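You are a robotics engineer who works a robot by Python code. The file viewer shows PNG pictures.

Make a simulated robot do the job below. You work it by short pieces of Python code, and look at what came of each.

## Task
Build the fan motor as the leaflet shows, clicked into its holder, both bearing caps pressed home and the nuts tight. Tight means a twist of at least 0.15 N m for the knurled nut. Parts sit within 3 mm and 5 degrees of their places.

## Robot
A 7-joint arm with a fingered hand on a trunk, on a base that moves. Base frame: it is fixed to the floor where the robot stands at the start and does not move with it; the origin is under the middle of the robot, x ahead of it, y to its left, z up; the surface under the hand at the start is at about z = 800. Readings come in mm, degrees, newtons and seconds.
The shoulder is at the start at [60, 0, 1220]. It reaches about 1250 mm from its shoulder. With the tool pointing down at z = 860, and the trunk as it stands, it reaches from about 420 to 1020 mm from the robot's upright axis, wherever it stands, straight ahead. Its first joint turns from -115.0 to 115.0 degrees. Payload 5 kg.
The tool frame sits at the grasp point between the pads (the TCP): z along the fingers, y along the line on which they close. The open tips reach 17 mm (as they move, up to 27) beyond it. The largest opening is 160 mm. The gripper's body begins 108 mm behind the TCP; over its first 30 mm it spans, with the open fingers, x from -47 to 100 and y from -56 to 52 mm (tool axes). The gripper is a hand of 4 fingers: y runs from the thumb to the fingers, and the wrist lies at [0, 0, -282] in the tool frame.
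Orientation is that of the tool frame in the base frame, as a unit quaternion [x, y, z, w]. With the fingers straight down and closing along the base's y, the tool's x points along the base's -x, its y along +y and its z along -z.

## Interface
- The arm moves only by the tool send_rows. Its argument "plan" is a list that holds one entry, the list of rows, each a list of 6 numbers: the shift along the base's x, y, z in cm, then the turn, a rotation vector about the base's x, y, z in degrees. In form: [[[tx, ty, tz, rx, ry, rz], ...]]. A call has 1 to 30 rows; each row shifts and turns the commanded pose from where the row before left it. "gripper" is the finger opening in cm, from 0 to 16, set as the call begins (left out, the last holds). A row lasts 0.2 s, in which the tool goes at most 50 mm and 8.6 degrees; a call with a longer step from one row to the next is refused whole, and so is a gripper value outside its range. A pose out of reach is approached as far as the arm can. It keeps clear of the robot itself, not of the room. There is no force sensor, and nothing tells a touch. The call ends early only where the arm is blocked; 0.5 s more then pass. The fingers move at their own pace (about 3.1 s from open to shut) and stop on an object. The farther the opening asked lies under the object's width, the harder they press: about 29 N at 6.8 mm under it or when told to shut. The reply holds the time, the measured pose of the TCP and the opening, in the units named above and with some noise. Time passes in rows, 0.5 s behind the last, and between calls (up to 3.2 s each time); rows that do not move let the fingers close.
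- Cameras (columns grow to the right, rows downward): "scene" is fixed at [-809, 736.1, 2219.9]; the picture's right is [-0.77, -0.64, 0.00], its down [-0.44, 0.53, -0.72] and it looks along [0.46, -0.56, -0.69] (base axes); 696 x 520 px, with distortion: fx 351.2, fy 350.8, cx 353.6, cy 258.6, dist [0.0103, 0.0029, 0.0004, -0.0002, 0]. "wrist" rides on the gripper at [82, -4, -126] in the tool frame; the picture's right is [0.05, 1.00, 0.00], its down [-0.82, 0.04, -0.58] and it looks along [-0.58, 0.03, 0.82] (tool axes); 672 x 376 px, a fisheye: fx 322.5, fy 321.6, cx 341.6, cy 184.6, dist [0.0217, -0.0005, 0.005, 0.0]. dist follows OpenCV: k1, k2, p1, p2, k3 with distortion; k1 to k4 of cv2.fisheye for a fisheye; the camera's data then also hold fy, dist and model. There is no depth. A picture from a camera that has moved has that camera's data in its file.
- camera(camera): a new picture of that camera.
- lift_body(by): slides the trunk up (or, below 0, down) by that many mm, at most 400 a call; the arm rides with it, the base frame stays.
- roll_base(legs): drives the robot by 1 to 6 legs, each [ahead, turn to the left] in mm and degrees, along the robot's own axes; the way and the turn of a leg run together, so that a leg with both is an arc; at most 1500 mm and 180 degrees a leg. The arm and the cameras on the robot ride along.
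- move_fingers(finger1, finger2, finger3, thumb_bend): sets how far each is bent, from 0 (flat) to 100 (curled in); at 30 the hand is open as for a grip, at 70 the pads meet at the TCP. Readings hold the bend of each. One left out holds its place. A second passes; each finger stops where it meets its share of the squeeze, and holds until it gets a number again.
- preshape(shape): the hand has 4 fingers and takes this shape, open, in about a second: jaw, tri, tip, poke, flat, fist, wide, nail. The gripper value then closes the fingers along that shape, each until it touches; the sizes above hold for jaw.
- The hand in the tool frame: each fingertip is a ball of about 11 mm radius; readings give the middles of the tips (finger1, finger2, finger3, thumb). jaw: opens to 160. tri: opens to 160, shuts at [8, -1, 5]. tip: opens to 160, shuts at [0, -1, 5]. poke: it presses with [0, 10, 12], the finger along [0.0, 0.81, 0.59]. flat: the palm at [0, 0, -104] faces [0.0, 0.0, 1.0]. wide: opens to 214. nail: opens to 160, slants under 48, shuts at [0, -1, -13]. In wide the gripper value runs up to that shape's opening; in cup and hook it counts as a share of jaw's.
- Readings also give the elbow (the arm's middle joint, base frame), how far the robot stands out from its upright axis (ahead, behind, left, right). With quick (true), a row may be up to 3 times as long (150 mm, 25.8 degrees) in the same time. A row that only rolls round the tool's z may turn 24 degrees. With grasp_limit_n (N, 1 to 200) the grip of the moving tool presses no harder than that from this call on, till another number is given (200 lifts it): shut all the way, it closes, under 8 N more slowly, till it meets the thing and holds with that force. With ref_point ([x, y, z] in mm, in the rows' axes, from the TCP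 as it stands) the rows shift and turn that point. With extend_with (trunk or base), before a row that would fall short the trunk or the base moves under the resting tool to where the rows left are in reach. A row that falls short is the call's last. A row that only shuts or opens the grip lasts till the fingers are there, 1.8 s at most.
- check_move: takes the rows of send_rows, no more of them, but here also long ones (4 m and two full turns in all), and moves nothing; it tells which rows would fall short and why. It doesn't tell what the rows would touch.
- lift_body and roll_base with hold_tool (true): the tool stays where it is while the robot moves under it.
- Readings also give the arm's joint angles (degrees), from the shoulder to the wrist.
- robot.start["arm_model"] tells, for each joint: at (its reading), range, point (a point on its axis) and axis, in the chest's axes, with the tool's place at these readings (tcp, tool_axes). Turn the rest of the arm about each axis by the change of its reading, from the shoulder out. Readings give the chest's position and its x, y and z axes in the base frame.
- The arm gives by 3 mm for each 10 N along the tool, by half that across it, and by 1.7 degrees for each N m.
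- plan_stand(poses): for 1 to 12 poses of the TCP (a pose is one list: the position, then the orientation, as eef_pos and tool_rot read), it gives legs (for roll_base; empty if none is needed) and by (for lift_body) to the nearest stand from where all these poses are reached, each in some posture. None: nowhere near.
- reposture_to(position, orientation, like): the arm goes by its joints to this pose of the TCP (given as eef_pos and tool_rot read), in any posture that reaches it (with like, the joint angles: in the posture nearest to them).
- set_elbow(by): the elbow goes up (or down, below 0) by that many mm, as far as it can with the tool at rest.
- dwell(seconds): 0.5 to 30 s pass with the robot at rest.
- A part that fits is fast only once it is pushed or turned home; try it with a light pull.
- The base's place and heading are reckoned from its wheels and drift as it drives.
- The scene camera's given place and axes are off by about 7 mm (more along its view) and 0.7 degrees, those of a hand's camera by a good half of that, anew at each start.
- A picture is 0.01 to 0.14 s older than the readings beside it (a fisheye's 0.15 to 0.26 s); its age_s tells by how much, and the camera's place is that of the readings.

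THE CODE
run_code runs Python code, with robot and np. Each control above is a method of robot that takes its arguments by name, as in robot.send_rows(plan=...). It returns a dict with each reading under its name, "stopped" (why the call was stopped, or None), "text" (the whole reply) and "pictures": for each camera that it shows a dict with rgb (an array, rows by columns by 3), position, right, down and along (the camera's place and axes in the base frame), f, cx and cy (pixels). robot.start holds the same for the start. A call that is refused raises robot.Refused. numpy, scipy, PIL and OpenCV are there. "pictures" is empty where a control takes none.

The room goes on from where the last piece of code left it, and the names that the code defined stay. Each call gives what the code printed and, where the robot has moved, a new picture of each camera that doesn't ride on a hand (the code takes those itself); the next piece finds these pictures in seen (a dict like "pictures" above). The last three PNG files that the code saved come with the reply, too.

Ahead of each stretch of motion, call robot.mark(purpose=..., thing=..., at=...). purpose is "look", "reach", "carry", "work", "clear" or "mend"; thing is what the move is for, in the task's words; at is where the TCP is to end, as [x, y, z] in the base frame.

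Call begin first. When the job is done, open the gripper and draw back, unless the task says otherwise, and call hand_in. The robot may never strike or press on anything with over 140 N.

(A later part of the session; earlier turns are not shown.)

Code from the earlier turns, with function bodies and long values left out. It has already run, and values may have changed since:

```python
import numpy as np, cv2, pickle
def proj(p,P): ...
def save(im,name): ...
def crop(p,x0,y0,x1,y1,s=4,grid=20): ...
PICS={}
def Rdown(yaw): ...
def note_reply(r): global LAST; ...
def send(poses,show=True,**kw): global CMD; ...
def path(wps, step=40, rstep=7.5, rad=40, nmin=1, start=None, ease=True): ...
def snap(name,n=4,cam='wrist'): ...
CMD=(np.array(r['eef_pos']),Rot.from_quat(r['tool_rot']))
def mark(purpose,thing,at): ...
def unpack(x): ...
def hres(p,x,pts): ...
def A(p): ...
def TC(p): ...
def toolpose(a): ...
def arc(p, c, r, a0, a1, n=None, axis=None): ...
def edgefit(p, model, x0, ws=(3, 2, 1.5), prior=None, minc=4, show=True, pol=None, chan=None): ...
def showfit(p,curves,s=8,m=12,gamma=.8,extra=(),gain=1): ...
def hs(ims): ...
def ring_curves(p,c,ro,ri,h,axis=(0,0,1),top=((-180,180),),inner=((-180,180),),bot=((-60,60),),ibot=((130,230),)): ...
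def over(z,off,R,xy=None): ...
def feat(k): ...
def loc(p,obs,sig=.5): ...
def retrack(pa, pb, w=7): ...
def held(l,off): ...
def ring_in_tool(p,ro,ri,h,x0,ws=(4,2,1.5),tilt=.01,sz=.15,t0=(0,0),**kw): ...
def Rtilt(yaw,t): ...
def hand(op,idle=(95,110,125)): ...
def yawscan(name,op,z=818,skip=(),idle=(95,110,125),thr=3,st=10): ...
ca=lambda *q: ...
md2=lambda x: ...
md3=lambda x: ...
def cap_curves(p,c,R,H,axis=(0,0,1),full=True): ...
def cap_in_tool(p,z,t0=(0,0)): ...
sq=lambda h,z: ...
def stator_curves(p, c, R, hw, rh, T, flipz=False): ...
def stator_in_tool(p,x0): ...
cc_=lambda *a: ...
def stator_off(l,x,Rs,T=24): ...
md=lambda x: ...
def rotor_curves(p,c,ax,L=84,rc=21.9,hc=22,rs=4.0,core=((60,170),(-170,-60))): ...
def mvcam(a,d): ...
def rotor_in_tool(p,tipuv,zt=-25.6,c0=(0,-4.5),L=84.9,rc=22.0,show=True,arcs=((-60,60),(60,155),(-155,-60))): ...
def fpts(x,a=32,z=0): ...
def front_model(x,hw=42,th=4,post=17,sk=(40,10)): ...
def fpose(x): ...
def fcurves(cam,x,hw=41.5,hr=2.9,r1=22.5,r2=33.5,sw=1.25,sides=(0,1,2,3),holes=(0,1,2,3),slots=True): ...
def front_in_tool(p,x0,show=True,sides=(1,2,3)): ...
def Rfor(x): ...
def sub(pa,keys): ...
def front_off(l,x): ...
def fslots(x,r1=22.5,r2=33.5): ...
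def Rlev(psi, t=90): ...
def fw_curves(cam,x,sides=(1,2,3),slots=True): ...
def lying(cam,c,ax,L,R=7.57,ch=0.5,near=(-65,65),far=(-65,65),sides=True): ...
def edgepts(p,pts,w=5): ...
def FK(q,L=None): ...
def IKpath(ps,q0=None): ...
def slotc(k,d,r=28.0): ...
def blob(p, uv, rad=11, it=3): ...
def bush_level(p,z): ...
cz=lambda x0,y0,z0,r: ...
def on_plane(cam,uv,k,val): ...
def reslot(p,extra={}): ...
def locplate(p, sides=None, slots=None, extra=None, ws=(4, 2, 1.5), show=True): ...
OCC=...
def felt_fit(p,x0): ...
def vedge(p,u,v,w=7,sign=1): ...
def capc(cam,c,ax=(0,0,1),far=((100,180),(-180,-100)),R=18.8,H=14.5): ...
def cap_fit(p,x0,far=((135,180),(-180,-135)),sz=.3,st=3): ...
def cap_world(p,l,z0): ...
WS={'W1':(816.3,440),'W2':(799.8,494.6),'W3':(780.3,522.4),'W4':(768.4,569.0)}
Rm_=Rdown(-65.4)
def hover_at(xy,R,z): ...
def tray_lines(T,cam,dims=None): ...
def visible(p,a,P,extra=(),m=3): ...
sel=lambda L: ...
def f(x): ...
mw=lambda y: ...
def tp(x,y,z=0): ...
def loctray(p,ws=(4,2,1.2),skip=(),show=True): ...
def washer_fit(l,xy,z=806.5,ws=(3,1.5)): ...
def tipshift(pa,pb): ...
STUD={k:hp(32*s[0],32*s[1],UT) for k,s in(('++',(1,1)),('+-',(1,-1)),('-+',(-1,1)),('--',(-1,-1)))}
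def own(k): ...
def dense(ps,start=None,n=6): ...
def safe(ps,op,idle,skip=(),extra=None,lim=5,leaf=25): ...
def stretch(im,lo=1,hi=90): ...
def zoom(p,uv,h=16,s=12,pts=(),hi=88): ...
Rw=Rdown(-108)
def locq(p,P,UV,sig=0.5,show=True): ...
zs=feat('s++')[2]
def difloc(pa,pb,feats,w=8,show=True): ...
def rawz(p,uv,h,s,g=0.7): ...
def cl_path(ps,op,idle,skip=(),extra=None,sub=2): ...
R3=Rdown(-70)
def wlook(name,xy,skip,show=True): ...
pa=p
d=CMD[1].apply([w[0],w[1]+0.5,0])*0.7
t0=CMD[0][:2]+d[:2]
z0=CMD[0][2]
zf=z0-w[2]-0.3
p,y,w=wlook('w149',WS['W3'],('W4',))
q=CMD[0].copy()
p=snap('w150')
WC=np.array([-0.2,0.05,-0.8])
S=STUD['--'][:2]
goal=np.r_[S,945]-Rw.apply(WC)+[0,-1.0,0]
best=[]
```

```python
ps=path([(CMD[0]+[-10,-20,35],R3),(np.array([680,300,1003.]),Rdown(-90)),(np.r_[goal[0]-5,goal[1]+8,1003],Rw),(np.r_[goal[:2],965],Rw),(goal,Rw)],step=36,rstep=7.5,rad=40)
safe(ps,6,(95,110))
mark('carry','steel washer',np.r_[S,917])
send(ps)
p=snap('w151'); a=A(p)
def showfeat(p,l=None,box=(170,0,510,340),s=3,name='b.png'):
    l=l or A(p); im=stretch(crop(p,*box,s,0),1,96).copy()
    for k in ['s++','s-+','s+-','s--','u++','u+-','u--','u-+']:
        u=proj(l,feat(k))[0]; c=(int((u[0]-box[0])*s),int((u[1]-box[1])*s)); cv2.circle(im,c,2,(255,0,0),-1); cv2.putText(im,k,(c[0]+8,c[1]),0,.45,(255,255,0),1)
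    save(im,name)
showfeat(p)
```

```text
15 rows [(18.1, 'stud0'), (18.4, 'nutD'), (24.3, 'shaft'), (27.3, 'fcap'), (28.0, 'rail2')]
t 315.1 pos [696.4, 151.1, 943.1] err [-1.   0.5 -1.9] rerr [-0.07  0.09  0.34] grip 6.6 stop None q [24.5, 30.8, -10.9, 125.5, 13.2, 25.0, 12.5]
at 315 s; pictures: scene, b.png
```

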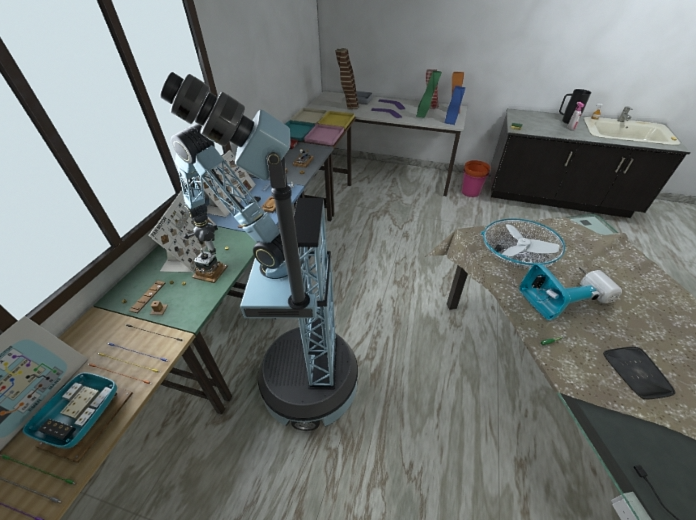

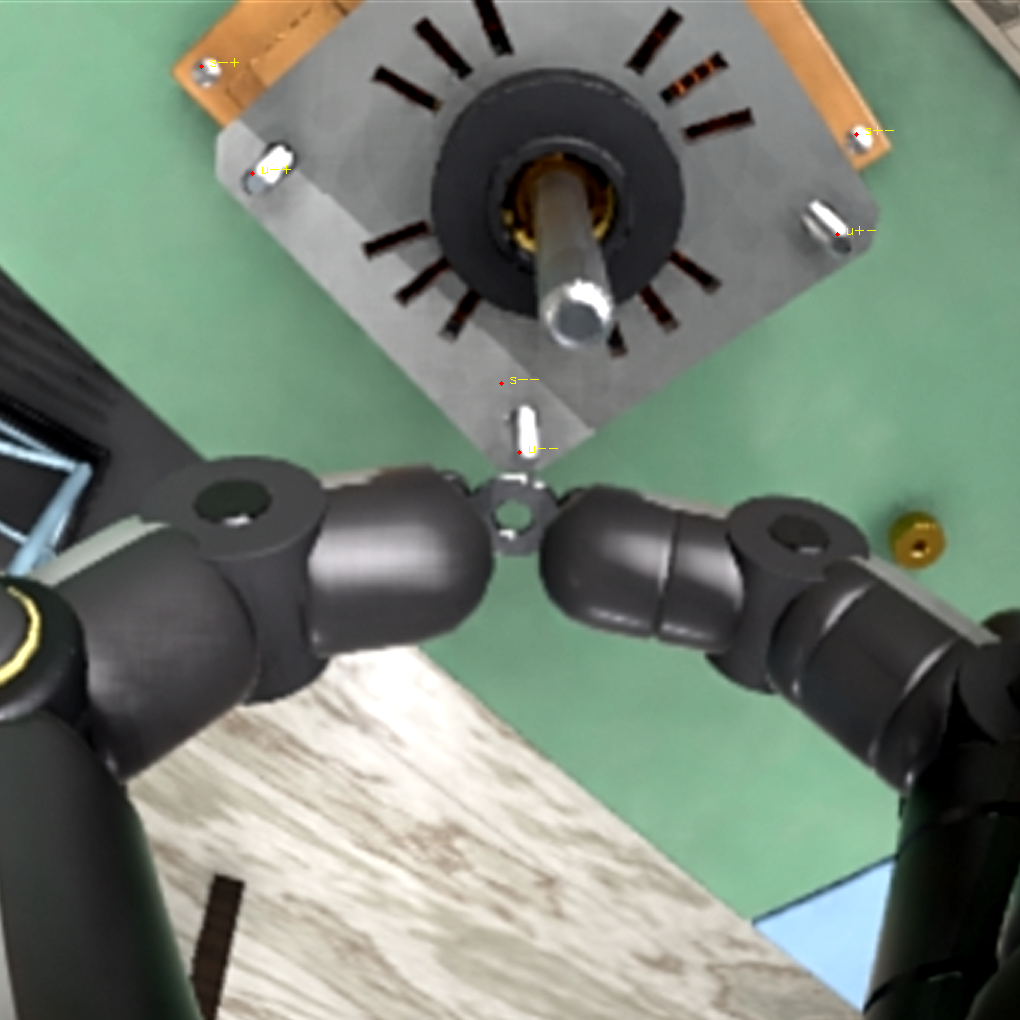

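```python
print(OCC)
ims=[zoom(p,uv,12,12,hi=97) for uv in [(239,24),(457,46),(257,60),(450,80),(345,145)]]
save(np.vstack([np.hstack(ims[:3]),np.hstack(ims[3:]+[np.zeros_like(ims[0])])]),'a.png')
l=locplate(p,extra=[(WC,9)],ws=(4,2,1.2)); held(l,WC); print(S)
im=stretch(crop(p,220,0,480,190,4,0),1,99).copy()
for c in p['curves']+[np.array([feat(k) for k in ['s-+','s+-','u+-','u--','u-+']])]:
    for u in proj(l,c): cv2.circle(im,(int((u[0]-220)*4),int((u[1]-0)*4)),1,(255,0,0),-1)
save(im,'b.png')
print({k:proj(l,feat(k))[0].round(1).tolist() for k in ['s-+','s+-','u+-','u--','u-+']})
```

```text
[(array([713.19597733, 193.84374763, 914.        ]), 4.5), (array([713.19597733, 193.84374763, 918.        ]), 4.5), (array([713.19597733, 193.84374763, 922.        ]), 4.5), (array([713.19597733, 193.84374763, 926.        ]), 4.5), (array([713.19597733, 193.84374763, 930.        ]), 4.5), (array([713.19597733, 193.84374763, 934.        ]), 4.5), (array([713.19597733, 193.84374763, 938.        ]), 4.5), (array([713.19597733, 193.84374763, 942.        ]), 4.5), (array([713.19597733, 193.84374763, 946.        ]), 4.5), (array([713.19597733, 193.84374763, 950.        ]), 4.5), (array([713.19597733, 193.84374763, 954.        ]), 4.5), (array([713.19597733, 193.84374763, 958.        ]), 4.5), (array([713.19597733, 193.84374763, 962.        ]), 4.5), (array([713.19597733, 193.84374763, 966.        ]), 4.5), (array([713.19597733, 193.84374763, 970.        ]), 4.5), (array([713.19597733, 193.84374763, 974.        ]), 4.5), (array([728.97054747, 236.26028848, 914.        ]), 3), (array([728.97054747, 236.26028848, 918.        ]), 3), (array([728.97054747, 236.26028848, 922.        ]), 3), (array([728.97054747, 236.26028848, 926.        ]), 3), (array([755.61251817, 178.0691775 , 914.        ]),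 3), (array([755.61251817, 178.0691775 , 918.        ]), 3), (array([755.61251817, 178.0691775 , 922.        ]), 3), (array([755.61251817, 178.0691775 , 926.        ]), 3), (array([670.77943649, 209.61831777, 914.        ]), 3), (array([670.77943649, 209.61831777, 918.        ]), 3), (array([670.77943649, 209.61831777, 922.        ]), 3), (array([670.77943649, 209.61831777, 926.        ]), 3), (array([697.42140719, 151.42720679, 914.        ]), 3), (array([697.42140719, 151.42720679, 918.        ]), 3), (array([697.42140719, 151.42720679, 922.        ]), 3), (array([697.42140719, 151.42720679, 926.        ]), 3)]
fit [-0.66  1.29  0.07 -0.08  0.01  0.14] sd [0.09 0.1  0.13 0.18 0.14 0.06] used 86/86 rms 0.18
held point [695.43 152.34 944.55] from axis [-17.77 -41.51] in holder axes [-33.43 -30.34] tilt [0.21 0.22]
[697.42140719 151.42720679]
{'s-+': [238.6, 23.0], 's+-': [456.5, 46.3], 'u+-': [450.9, 80.7], 'u--': [345.2, 152.4], 'u-+': [256.8, 59.7]}
at 315 s; pictures: a.png, b.png
```

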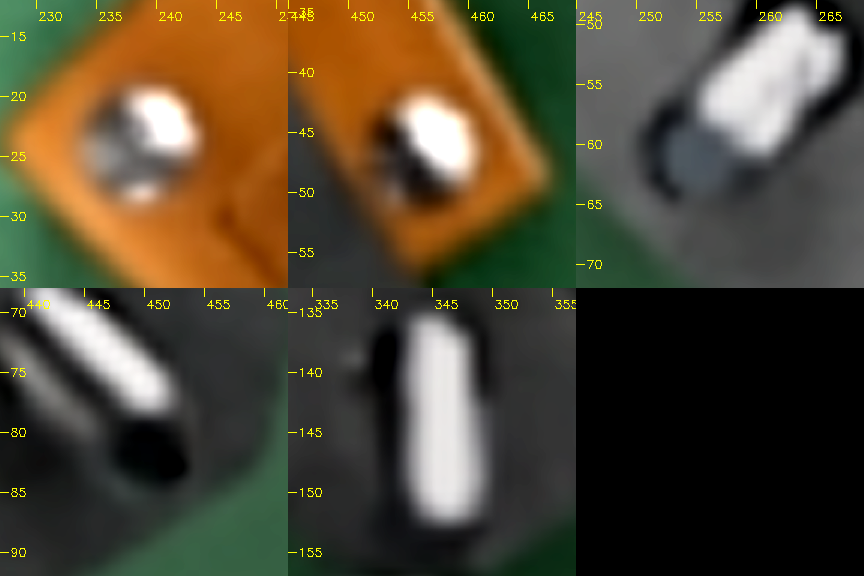

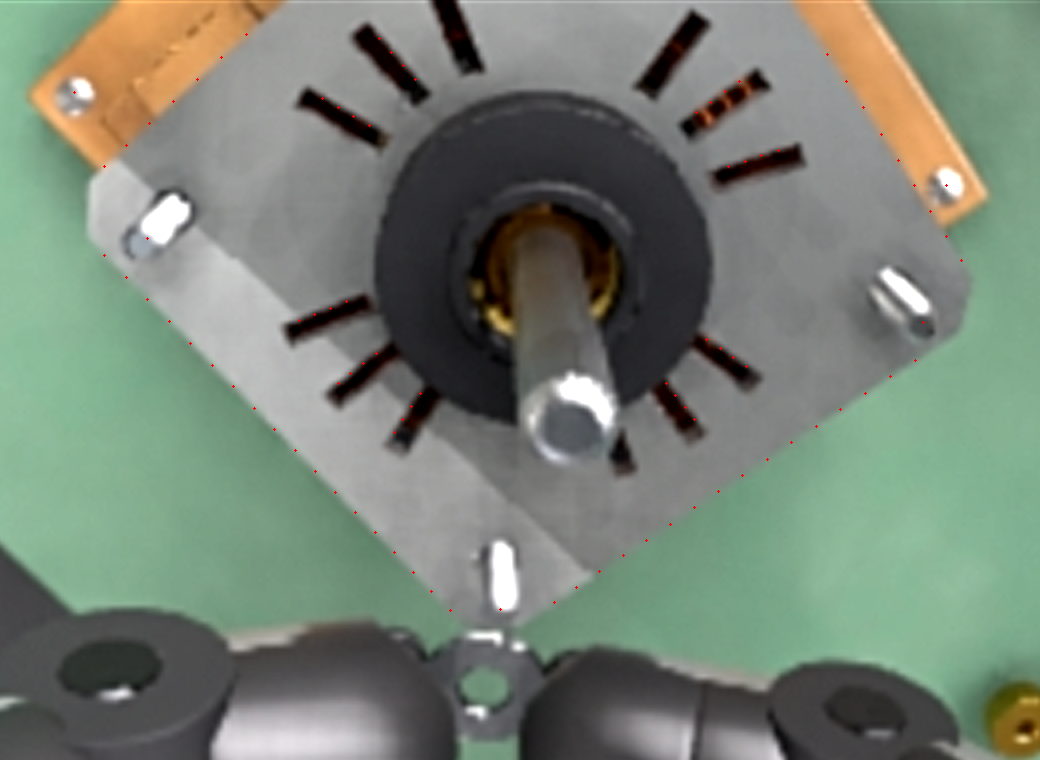

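```python
def heldxy(l,off):
    e,Rt=toolpose(l); return e+Rt.apply(off)
def wview(p,l,S,name='a.png',z=(912.4,927)):
    pts=[proj(l,arc(l,[S[0],S[1],z[0]],2.5,0,360,16)),proj(l,arc(l,[S[0],S[1],z[1]],2.5,0,360,16))]
    save(np.hstack([zoom(p,(340,162),28,9,hi=97),zoom(p,(340,162),28,9,pts=pts,hi=97)]),name)
h=heldxy(l,WC)
tgt=CMD[0]+np.r_[0.8*(S-h[:2]),0]; tgt[2]=930.5
send(path([(np.r_[tgt[:2],936],Rw),(tgt,Rw)],step=6,rad=4))
p=snap('w152'); l=locplate(p,extra=[(WC,9)],ws=(3,2,1.2)); held(l,WC); print(S)
wview(p,l,S)
```

```text
t 316.2 pos [699.4, 150.7, 929.1] err [ 0.4  0.8 -1.4] rerr [-0.23  0.12  0.34] grip 5.3 stop None q [25.3, 32.6, -10.3, 125.1, 13.7, 23.6, 11.9]
fit [-0.4   1.13  2.63 -0.18 -0.09  0.14] sd [0.07 0.08 0.12 0.2  0.15 0.05] used 88/88 rms 0.18
held point [698.33 151.18 932.93] from axis [-14.86 -42.66] in holder axes [-31.28 -32.6 ] tilt [0.12 0.41]
[697.42140719 151.42720679]
at 316 s; pictures: scene, a.png
```

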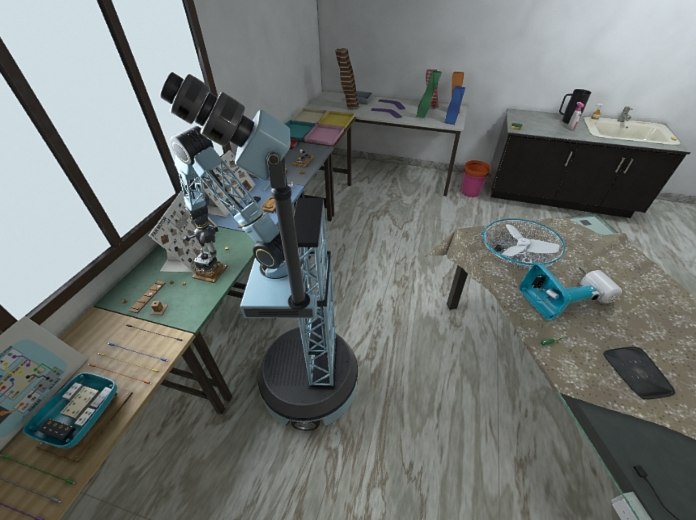

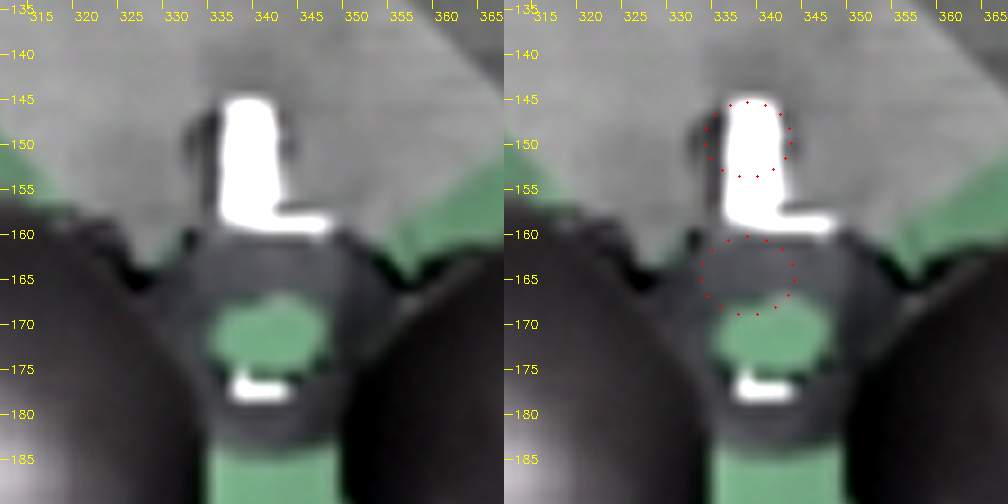

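```python
WC=np.array([-0.2,0.4,-0.8]); h=heldxy(l,WC)
t0=CMD[0][:2]+0.75*(S-h[:2])
send([(np.r_[t0,929.5],Rw),(np.r_[t0,927.5],Rw),(np.r_[t0,926.5],Rw)])
p=snap('w153'); l=locplate(p,extra=[(WC,9)],ws=(3,2,1.2)); held(l,WC); print(S)
wview(p,l,S)
```

```text
t 317.1 pos [698.1, 152.3, 925.0] err [ 0.   2.1 -1.5] rerr [-0.07  0.09  0.34] grip 5.3 stop None q [25.3, 32.9, -10.1, 125.2, 13.9, 23.1, 11.9]
fit [-1.02  0.49  1.11 -0.13 -0.16  0.18] sd [0.07 0.06 0.13 0.18 0.17 0.06] used 89/89 rms 0.26
held point [697.46 152.04 927.36] from axis [-15.73 -41.8 ] in holder axes [-31.71 -31.46] tilt [0.01 0.24]
[697.42140719 151.42720679]
at 317 s; pictures: scene, a.png
```

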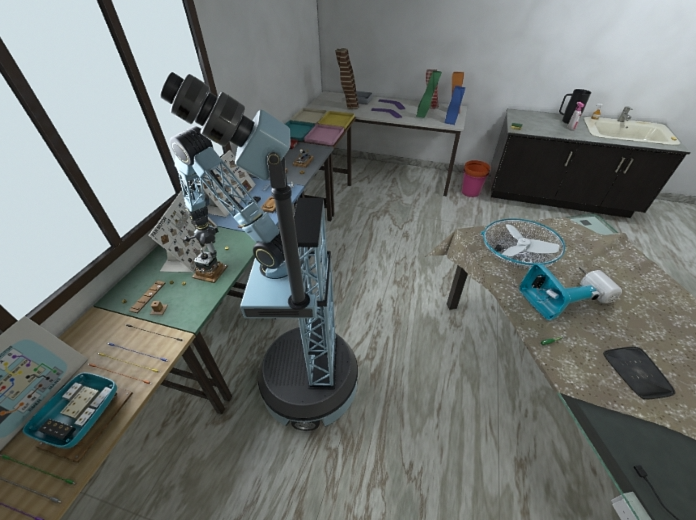

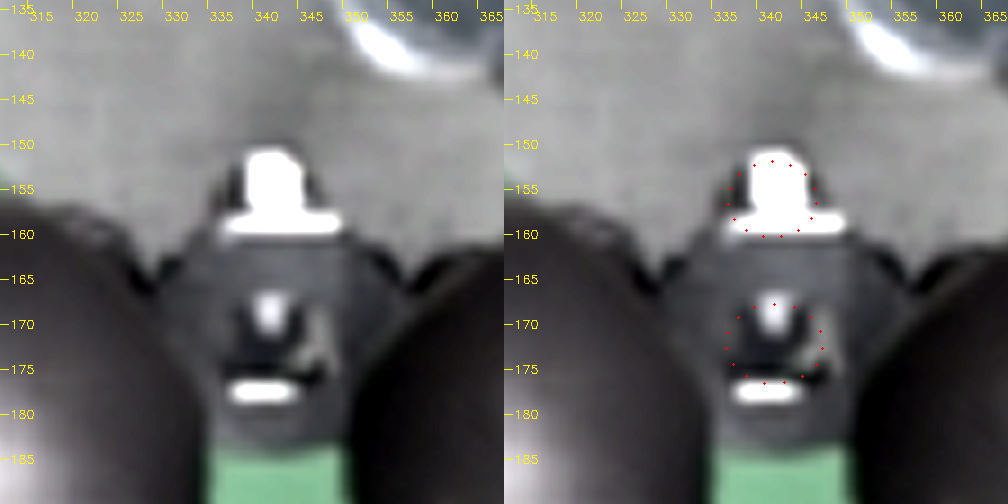

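```python
t0=CMD[0][:2]+[0,-0.3]
send([(np.r_[t0,z],Rw) for z in (925,923,921,919,917)])
p=snap('w154'); save(rawz(p,(340,170),30,12),'a.png')
```

```text
t 318.6 pos [698.6, 152.9, 915.1] err [ 0.5  3.  -1.9] rerr [-0.07  0.09  0.34] grip 4.9 stop None q [25.8, 34.0, -9.6, 125.2, 14.3, 22.1, 11.6]
at 319 s; pictures: scene, a.png
```

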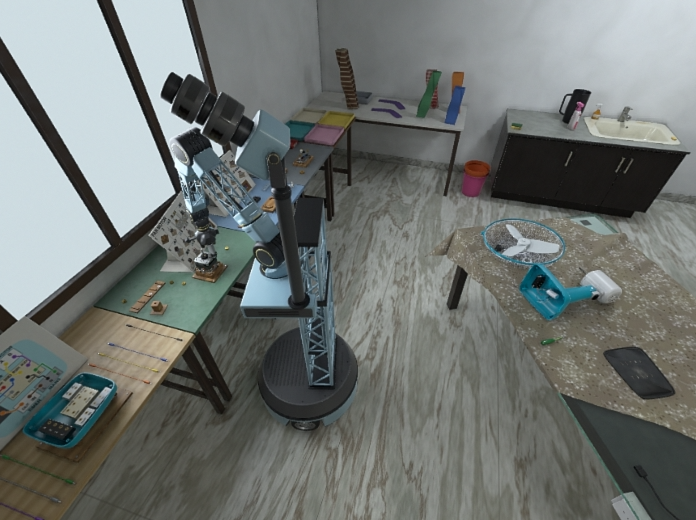

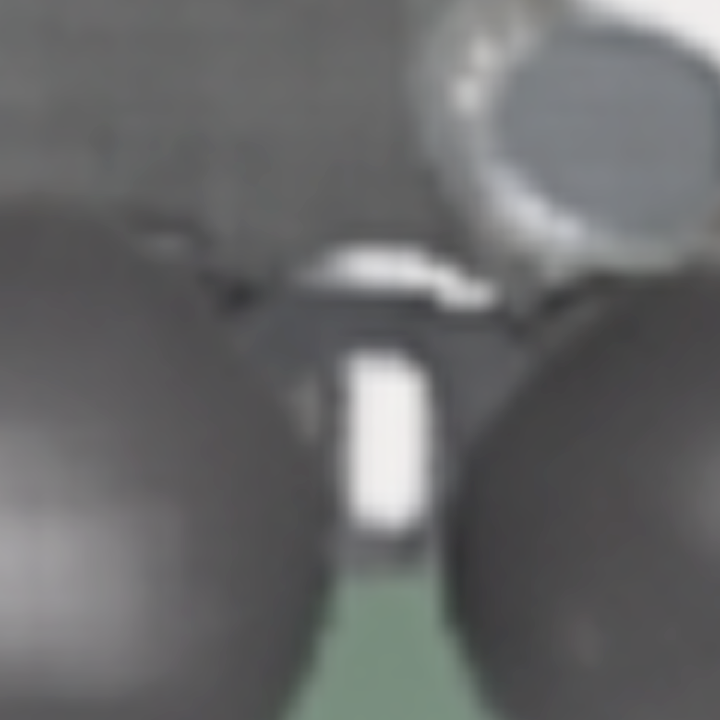

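```python
q=CMD[0].copy(); R2=Rm_
goal=hover_at(WS['W2'],R2,843)
pre=[(q,Rw)]*2+[(q+[0,0,3],Rw),(q+[0,0,12],Rw)]
ps=path([(q+[-2,-2,60],Rw),(np.r_[q[0]-10,q[1]+15,1008],Rw),(np.array([672,320,1003.]),Rdown(-92)),(goal+[-14,-12,35],R2),(goal,R2)],step=42,rstep=7.5,rad=45,start=pre[-1])
safe(ps,12,(125,),skip=('stud%d'%own('--'),))
mark('clear','steel washer',ps[2][0])
send(pre+ps[:3],gripper=1.2) if False else None
print([p_[0].round().tolist() for p_ in ps])
```

```text
13 rows [(10.2, 'fplate'), (18.6, 'coil'), (19.0, 'fcap'), (25.7, 'fseat'), (26.6, 'shaft')]
[[697.0, 149.0, 950.0], [693.0, 155.0, 990.0], [686.0, 191.0, 1006.0], [681.0, 232.0, 1006.0], [677.0, 273.0, 1005.0], [678.0, 314.0, 998.0], [693.0, 349.0, 981.0], [713.0, 377.0, 958.0], [734.0, 405.0, 936.0], [754.0, 434.0, 913.0], [774.0, 462.0, 891.0], [793.0, 485.0, 861.0], [801.0, 491.0, 843.0]]
at 319 s; pictures: none, as the robot has not moved
```

```python
mark('clear','steel washer',ps[0][0])
send(pre+[(q+[-.3,-.5,24],Rw),ps[0]],gripper=1.2)
p=snap('w155'); save(rawz(p,(340,140),50,7,0.8),'b.png')
```

```text
t 321.0 pos [697.7, 151.2, 948.7] err [ 0.5  2.2 -1.1] rerr [-0.07  0.09  0.34] grip 11.8 stop None q [24.5, 30.4, -11.2, 125.4, 13.1, 25.5, 12.5]
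at 321 s; pictures: scene, b.png
```

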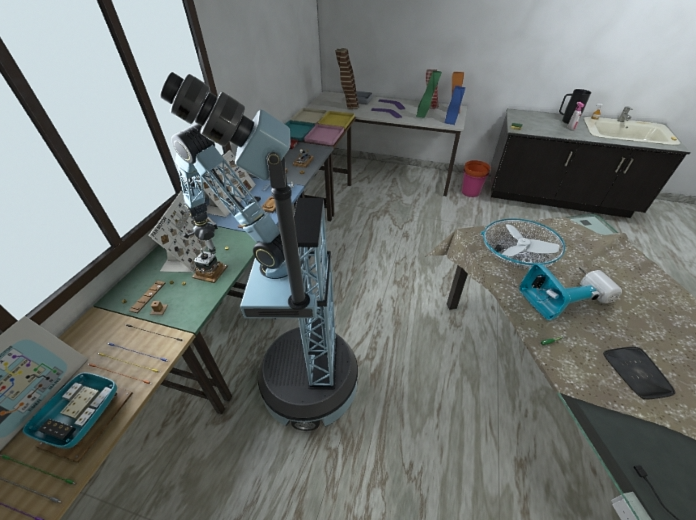

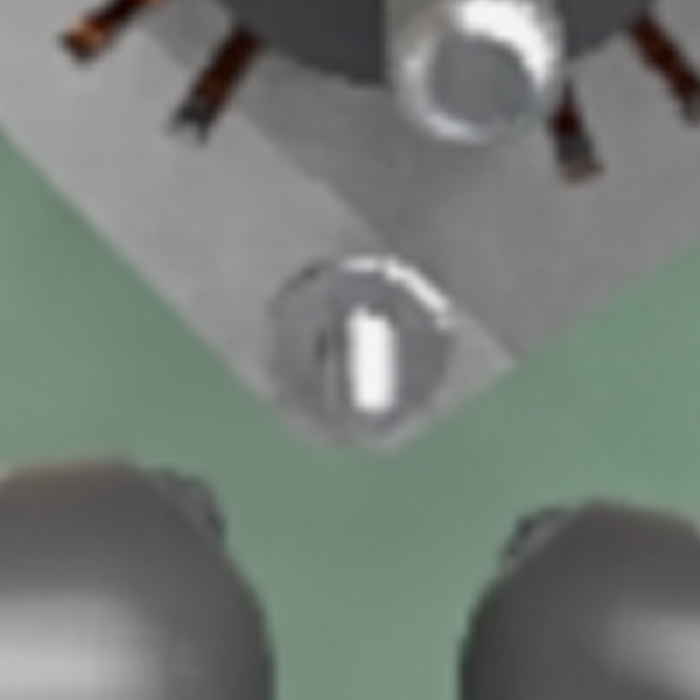

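```python
goal=hover_at(WS['W2'],R2,821)+R2.apply([-0.5,0,0])
ps=path([(np.r_[q[0]-8,q[1]+8,1010],Rw),(np.array([672,320,1003.]),Rdown(-92)),(goal+[-10,-10,50],R2),(goal+[0,0,14],R2),(goal,R2)],step=42,rstep=7.5,rad=45)
safe(ps,12,(125,))
mark('reach','steel washer',np.r_[goal[:2],806.5])
send(ps)
p,y,w=wlook('w156',WS['W2'],('W4','W3'))
```

```text
13 rows [(10.3, 'rail2'), (14.0, 'tray'), (18.6, 'rail3'), (26.9, 'stud0'), (28.2, 'shaft')]
t 324.1 pos [800.6, 492.3, 818.3] err [-0.1  1.8 -2.7] rerr [-0.16 -0.03  0.21] grip 11.8 stop None q [7.5, 56.8, -0.4, 88.8, 0.4, 34.5, 8.1]
fit [-1.4  -1.56  3.46  0.39  0.03  0.05] sd [0.07 0.05 0.14 0.12 0.16 0.04] used 97/97 rms 0.22
fit [799.27 491.12] sd [0.06 0.05] used 50/50 rms 0.45
washer [799.27 491.12] tcp [799.33 490.11 821.84] washer in tool [ 0.88  0.35 15.35]
at 324 s; pictures: scene, a.png
```

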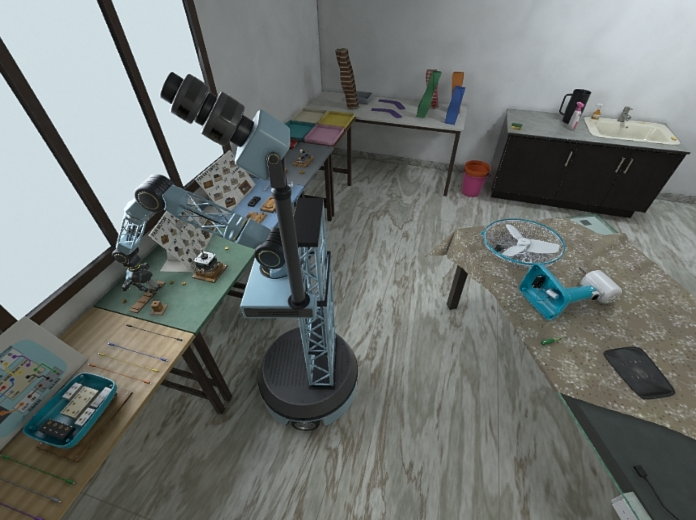

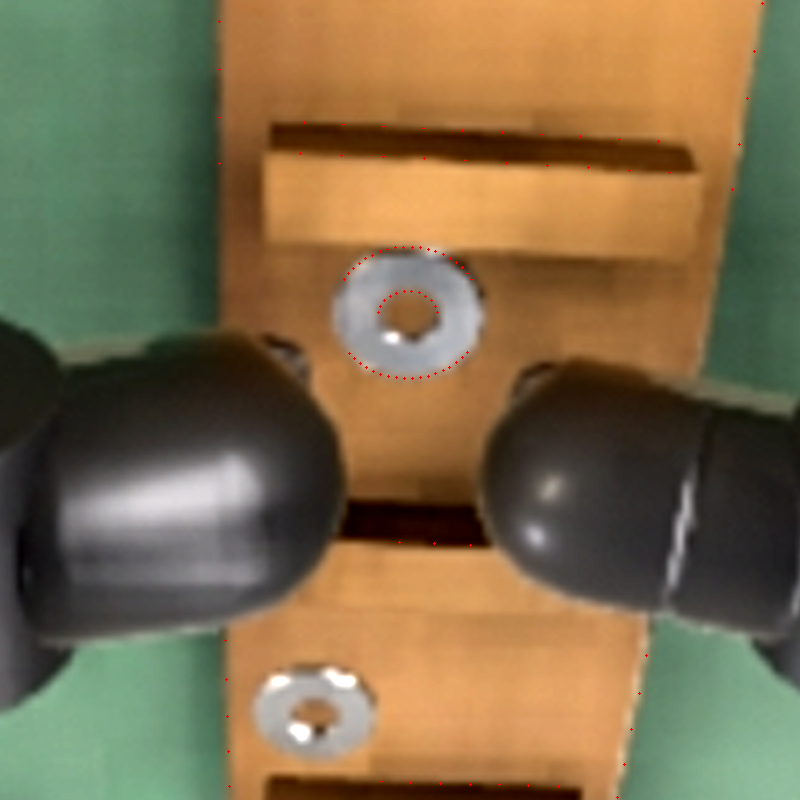

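```python
pa=p
d=CMD[1].apply([0.1,0.3,0]); t0=CMD[0][:2]+d[:2]; z0=CMD[0][2]; zf=z0-w[2]-0.1
send([(np.r_[t0,z],R2) for z in (z0-5,z0-10,zf+2,zf)])
p,y,w=wlook('w157',y,('W4','W3')); print(tipshift(pa,p))
```

```text
t 325.3 pos [801.5, 492.6, 806.0] err [0.5 1.9 0.4] rerr [-0.12 -0.19  0.15] grip 12.3 stop None q [7.5, 58.0, -0.4, 88.4, 0.4, 33.6, 8.1]
fit [-0.65 -2.09 -0.29  0.57 -0.11  0.05] sd [0.05 0.04 0.1  0.13 0.21 0.04] used 110/110 rms 0.25
fit [799.32 491.19] sd [0.08 0.06] used 50/50 rms 0.61
washer [799.32 491.19] tcp [800.29 490.47 805.93] washer in tool [ 1.06 -0.57 -0.57]
[array([-0.39,  0.38]), array([ 0.16, -0.1 ]), array([-0.05,  0.47]), array([ 0.13, -0.07])]
at 325 s; pictures: scene, a.png
```

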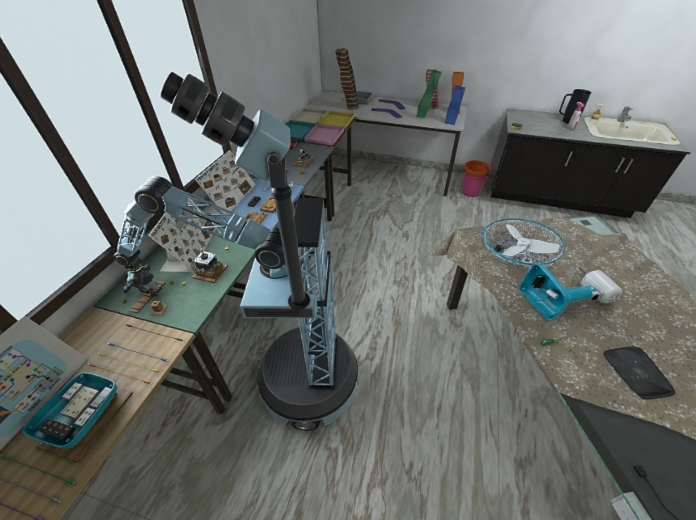

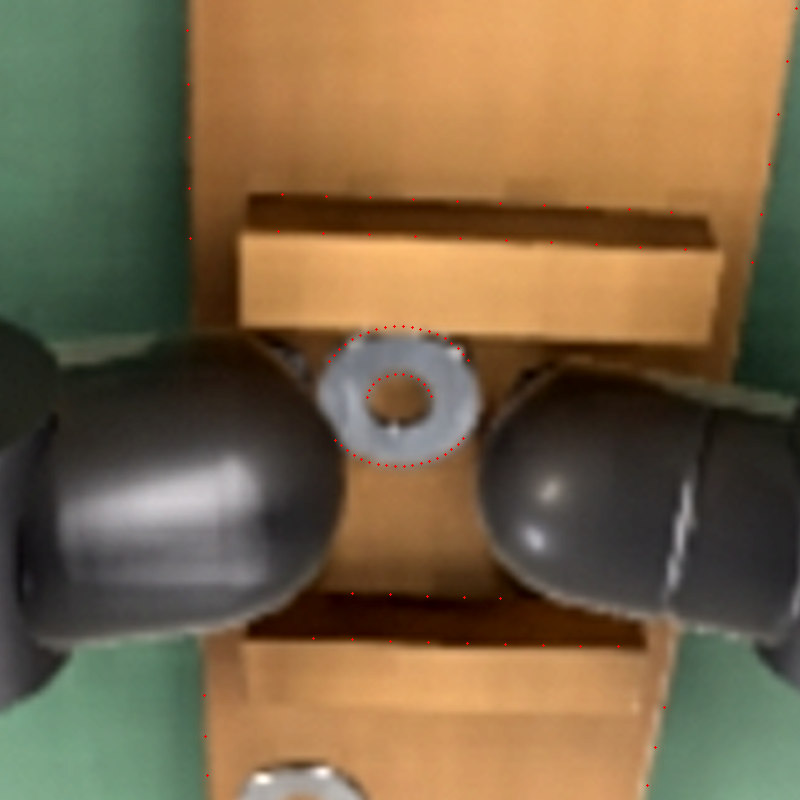

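```python
q=CMD[0].copy()
send([(q,R2)]*3+[(q+[0,0,dz],R2) for dz in (4,11,19,27,33)],gripper=0,grasp_limit_n=5)
p=snap('w158'); print(LAST['fingertips'])
save(np.hstack([zoom(PICS['w150'],(339,168),26,9,hi=90),zoom(p,(339,168),26,9,hi=90)]),'a.png')
```

```text
t 327.3 pos [800.5, 492.2, 836.8] err [-0.5  1.5 -1.8] rerr [-0.12 -0.19  0.15] grip 7.1 stop None q [7.4, 55.2, -0.4, 89.4, 0.5, 35.3, 8.1]
[[29.7, 106.8, -0.6], [0.2, 13.8, -11.2], [-30.0, 100.0, 1.5], [0.3, -16.7, -14.5]]
at 327 s; pictures: scene, a.png
```

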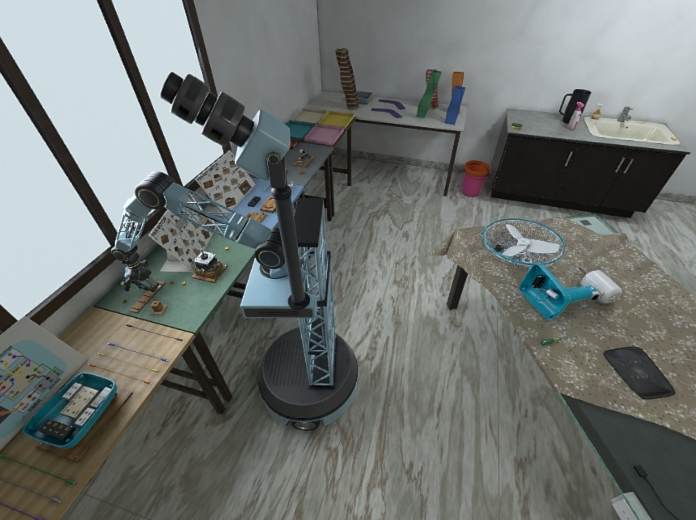

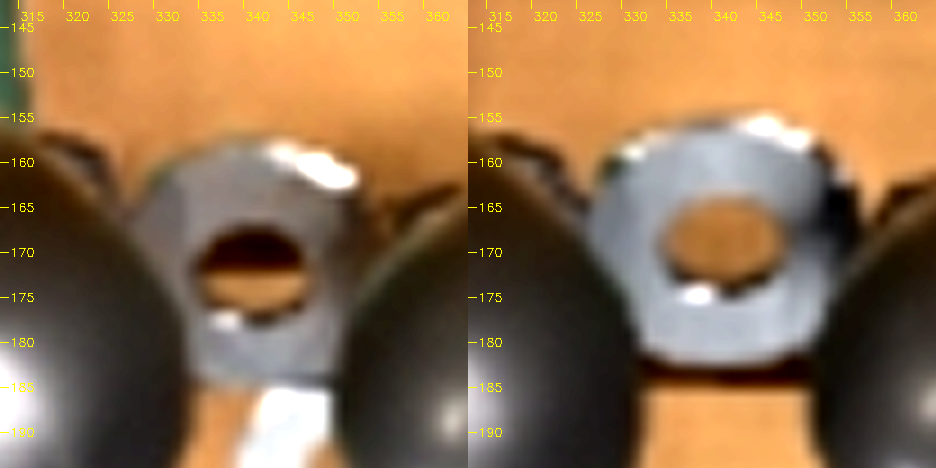

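```python
WC=np.array([1.1,0.15,-0.6]); Rv=Rdown(-24)
S=STUD['-+'][:2]
goal=np.r_[S,938]-Rv.apply(WC)+[0.5,-1.2,0]; goal[2]=938
ps=path([(CMD[0]+[-12,-20,35],R2),(np.array([700,330,950.]),Rdown(-40)),(np.r_[goal[0]-3,goal[1]+15,968],Rv),(np.r_[goal[:2],952],Rv),(goal,Rv)],step=36,rstep=7.5,rad=40)
safe(ps,7,(95,110))
mark('carry','steel washer',np.r_[S,917])
send(ps)
p=snap('w159'); showfeat(p)
l=locplate(p,extra=[(WC,9)],ws=(4,2,1.2)); held(l,WC); print(S)
wview(p,l,S)
```

```text
12 rows [(11.4, 'stud1'), (21.1, 'fcap'), (25.7, 'fplate'), (28.2, 'rail2'), (28.8, 'shaft')]
t 330.2 pos [672.1, 210.4, 937.3] err [-0.1  2.6 -0.7] rerr [0.   0.   0.46] grip 6.3 stop None q [35.6, 30.6, 9.9, 127.5, -12.9, 22.8, -40.4]
fit [-0.52  0.12  1.06 -0.01  0.07  0.  ] sd [0.4  0.27 0.53 0.14 0.19 0.15] used 38/44 rms 0.21
held point [670.49 209.96 938.95] from axis [-42.71  16.12] in holder axes [-32.12  32.43] tilt [-0.02 -0.  ]
[670.77943649 209.61831777]
at 330 s; pictures: scene, b.png, a.png
```

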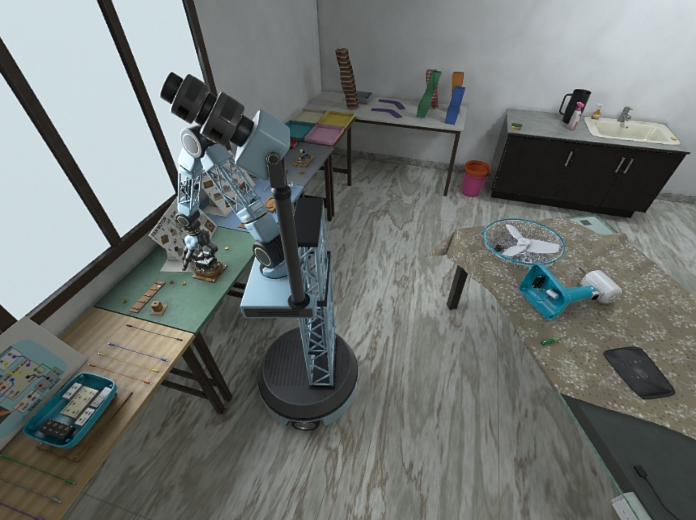

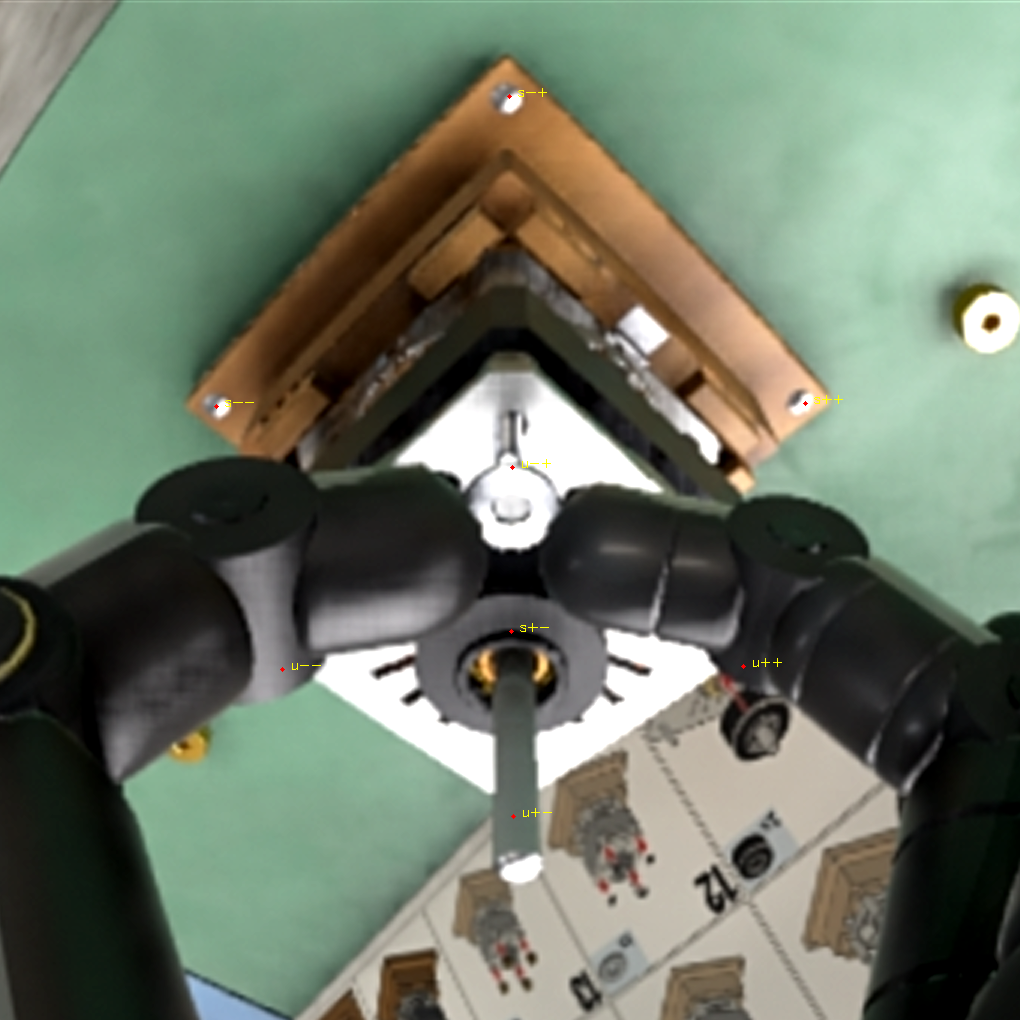

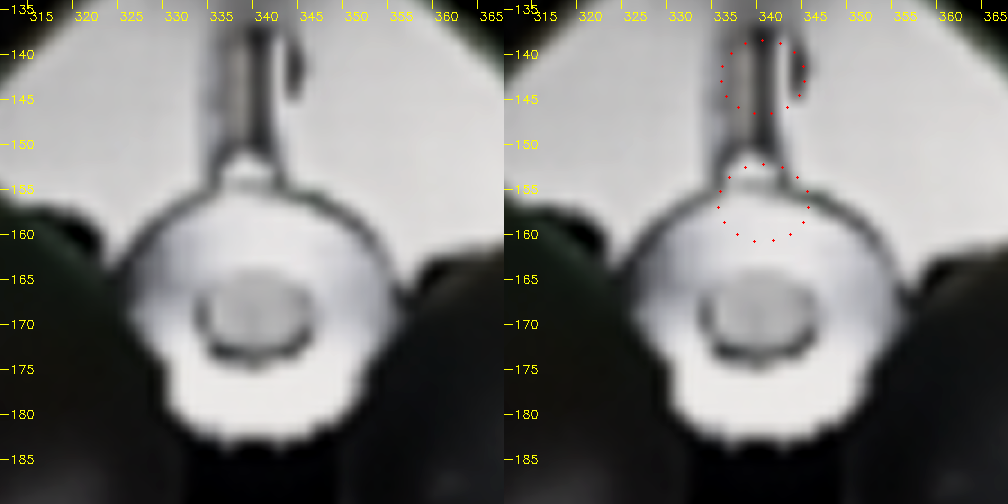

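```python
ims=[zoom(p,uv,12,12,hi=99.9) for uv in [(339,33),(242,135),(437,134),(340,124),(340,140),(340,152)]]
save(np.vstack([np.hstack(ims[:3]),np.hstack(ims[3:])]),'a.png')
print({k:proj(l,feat(k))[0].round(1).tolist() for k in ['s-+','s--','s++','u-+']})
```

```text
{'s-+': [340.1, 32.8], 's--': [242.7, 135.6], 's++': [438.2, 134.8], 'u-+': [340.8, 155.8]}
at 330 s; pictures: a.png
```

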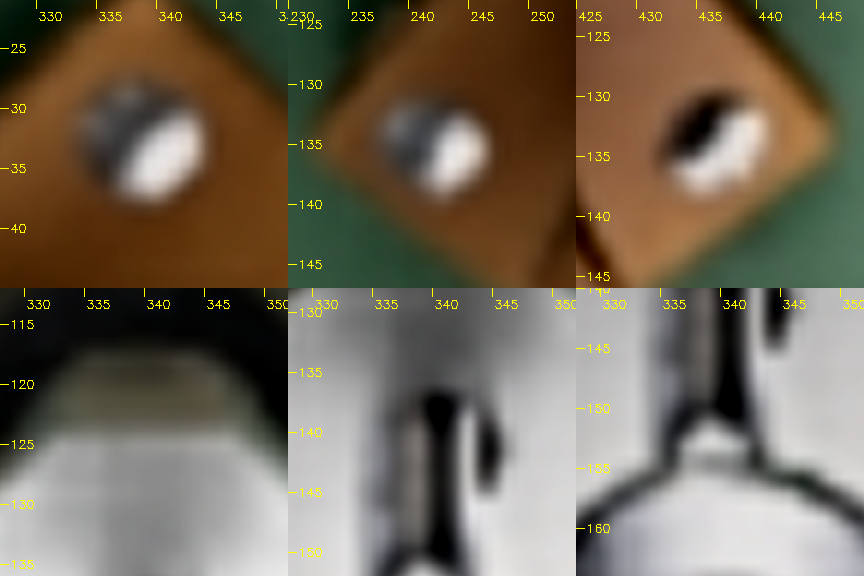

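```python
WC=np.array([1.1,-0.3,-0.6])
sb=np.r_[S,912.4]+Rv.apply([2.5,0,0])
l=locq(p,[feat('s-+'),feat('s--'),feat('s++'),sb,np.r_[S,927]],[(338.7,32.7),(242.1,135.2),(436.6,133.9),(339.0,136.7),(339.0,154.3)])
held(l,WC); print(S)
h=heldxy(l,WC); print('tool offset to stud',Rv.inv().apply(np.r_[S-h[:2],0]).round(2))
```

```text
loc [-0.04  0.96  2.83  0.07  0.15 -0.04] res [[-0.0, -0.2], [0.0, -0.3], [-0.0, -0.0], [0.2, 0.1], [-0.1, 0.2]]
held point [670.79 210.39 940.72] from axis [-42.41  16.55] in holder axes [-31.67  32.7 ] tilt [ 0.07 -0.09]
[670.77943649 209.61831777]
tool offset to stud [-0.31 -0.71  0.  ]
at 330 s; pictures: none, as the robot has not moved
```

```python
pa=p
t0=CMD[0][:2]+0.7*(S-h[:2])
send([(np.r_[t0,z],Rv) for z in (935,931,928,926.7)])
p=snap('w160')
FT=[((339,33),zs),((242,135),zs),((437,134),zs),((340,122),912.4),((342,139),912.4),((302,222),912.4),((306,232),912.4),((379,222),912.4),((374,232),912.4),((499,107),810),((340,20),811)]
l=difloc(pa,p,FT); held(l,WC)
h=heldxy(l,WC); print('tool offset to stud',Rv.inv().apply(np.r_[S-h[:2],0]).round(2))
wview(p,l,S)
```

```text
t 331.2 pos [672.7, 208.5, 923.7] err [ 0.5  1.2 -3. ] rerr [-0.11  0.02  0.21] grip 6.3 stop None q [35.2, 32.0, 9.2, 127.5, -13.4, 21.4, -40.0]
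loc [ 0.89 -0.41  1.35  0.23  0.58  0.02] res [[-0.2, -0.2], [-0.4, 0.2], [0.2, 0.3], [-0.2, 0.9], [-0.2, 0.9], [-0.1, -0.2], [0.3, -0.3], [0.4, -0.3], [-0.1, -0.4], [0.1, 0.2], [0.4, -0.7]]
held point [672.19 208.24 926.85] from axis [-41.    14.39] in holder axes [-31.29  30.16] tilt [ 0.56 -0.19]
tool offset to stud [1.85 0.69 0.  ]
at 331 s; pictures: scene, a.png
```

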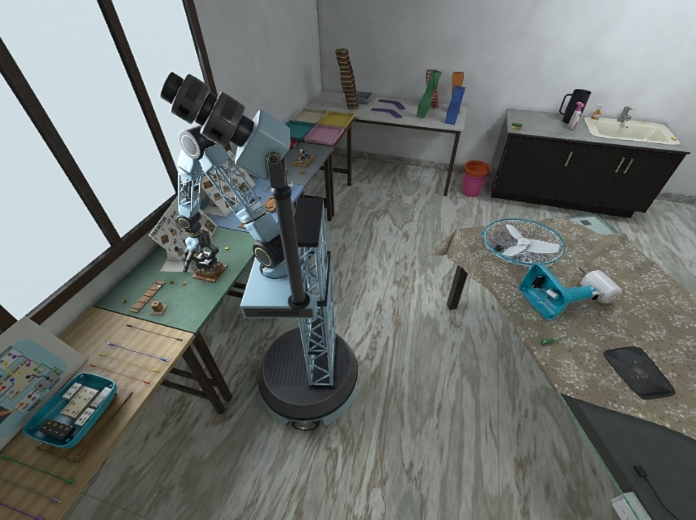

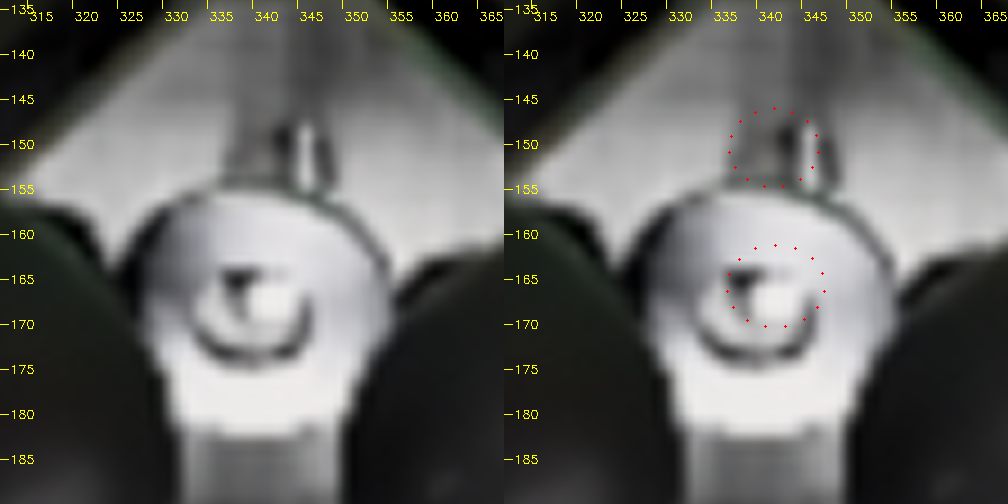

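```python
t0=CMD[0]+Rv.apply([1.1,0.7,0])
send([(t0+[0,0,0.2],Rv),(t0,Rv)])
p=snap('w161')
l=difloc(pa,p,FT); held(l,WC)
h=heldxy(l,WC); print('tool offset to stud',Rv.inv().apply(np.r_[S-h[:2],0]).round(2))
wview(p,l,S)
```

```text
t 331.7 pos [671.7, 210.3, 925.8] err [ 0.2  1.9 -0.9] rerr [-0.11  0.02  0.21] grip 6.3 stop None q [34.9, 31.9, 9.2, 127.6, -13.4, 21.3, -39.8]
loc [ 1.68 -1.51 -0.46  0.23  0.6  -0.02] res [[-0.2, -0.3], [-0.5, 0.3], [0.7, 0.4], [0.4, 2.4], [-2.9, 2.4], [-0.1, -0.3], [0.2, -0.5], [0.3, -0.4], [-0.2, -0.6], [0.1, 0.1], [0.2, -0.5]]
held point [672.34 208.57 925.82] from axis [-40.86  14.73] in holder axes [-31.02  30.4 ] tilt [ 0.59 -0.19]
tool offset to stud [1.85 0.32 0.  ]
at 332 s; pictures: scene, a.png
```

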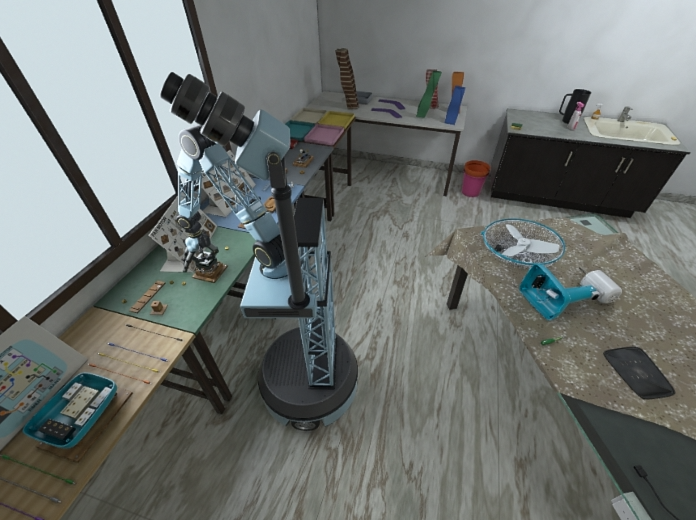

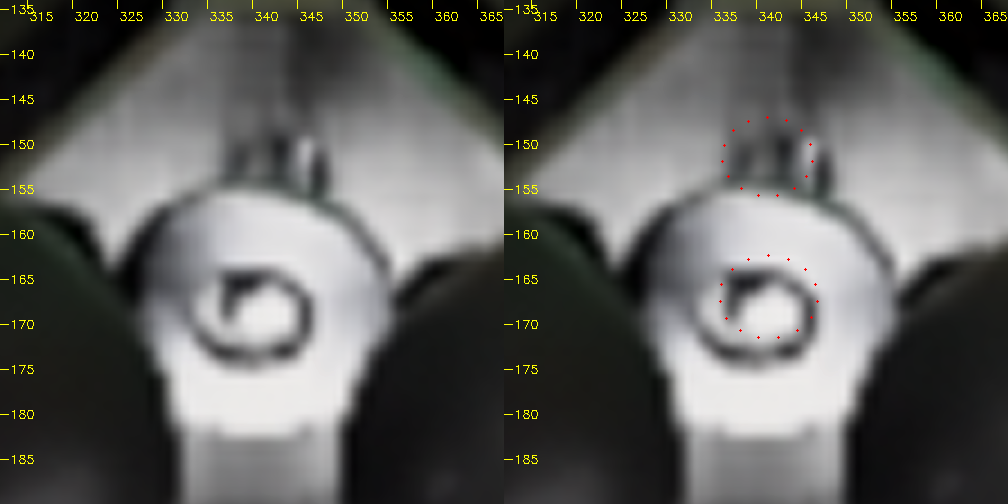

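```python
t0=CMD[0]+Rv.apply([0.5,0.35,0])
send([(np.r_[t0[:2],z],Rv) for z in (926,925,923.5,921.5,919.5,917.5)])
p=snap('w162'); save(rawz(p,(340,170),30,12,1),'a.png')
```

```text
t 333.2 pos [671.5, 210.5, 915.6] err [ 0.3  1.6 -1.9] rerr [-0.11  0.02  0.21] grip 5.8 stop None q [34.5, 32.9, 8.8, 127.6, -13.7, 20.4, -39.5]
at 333 s; pictures: scene, a.png
```

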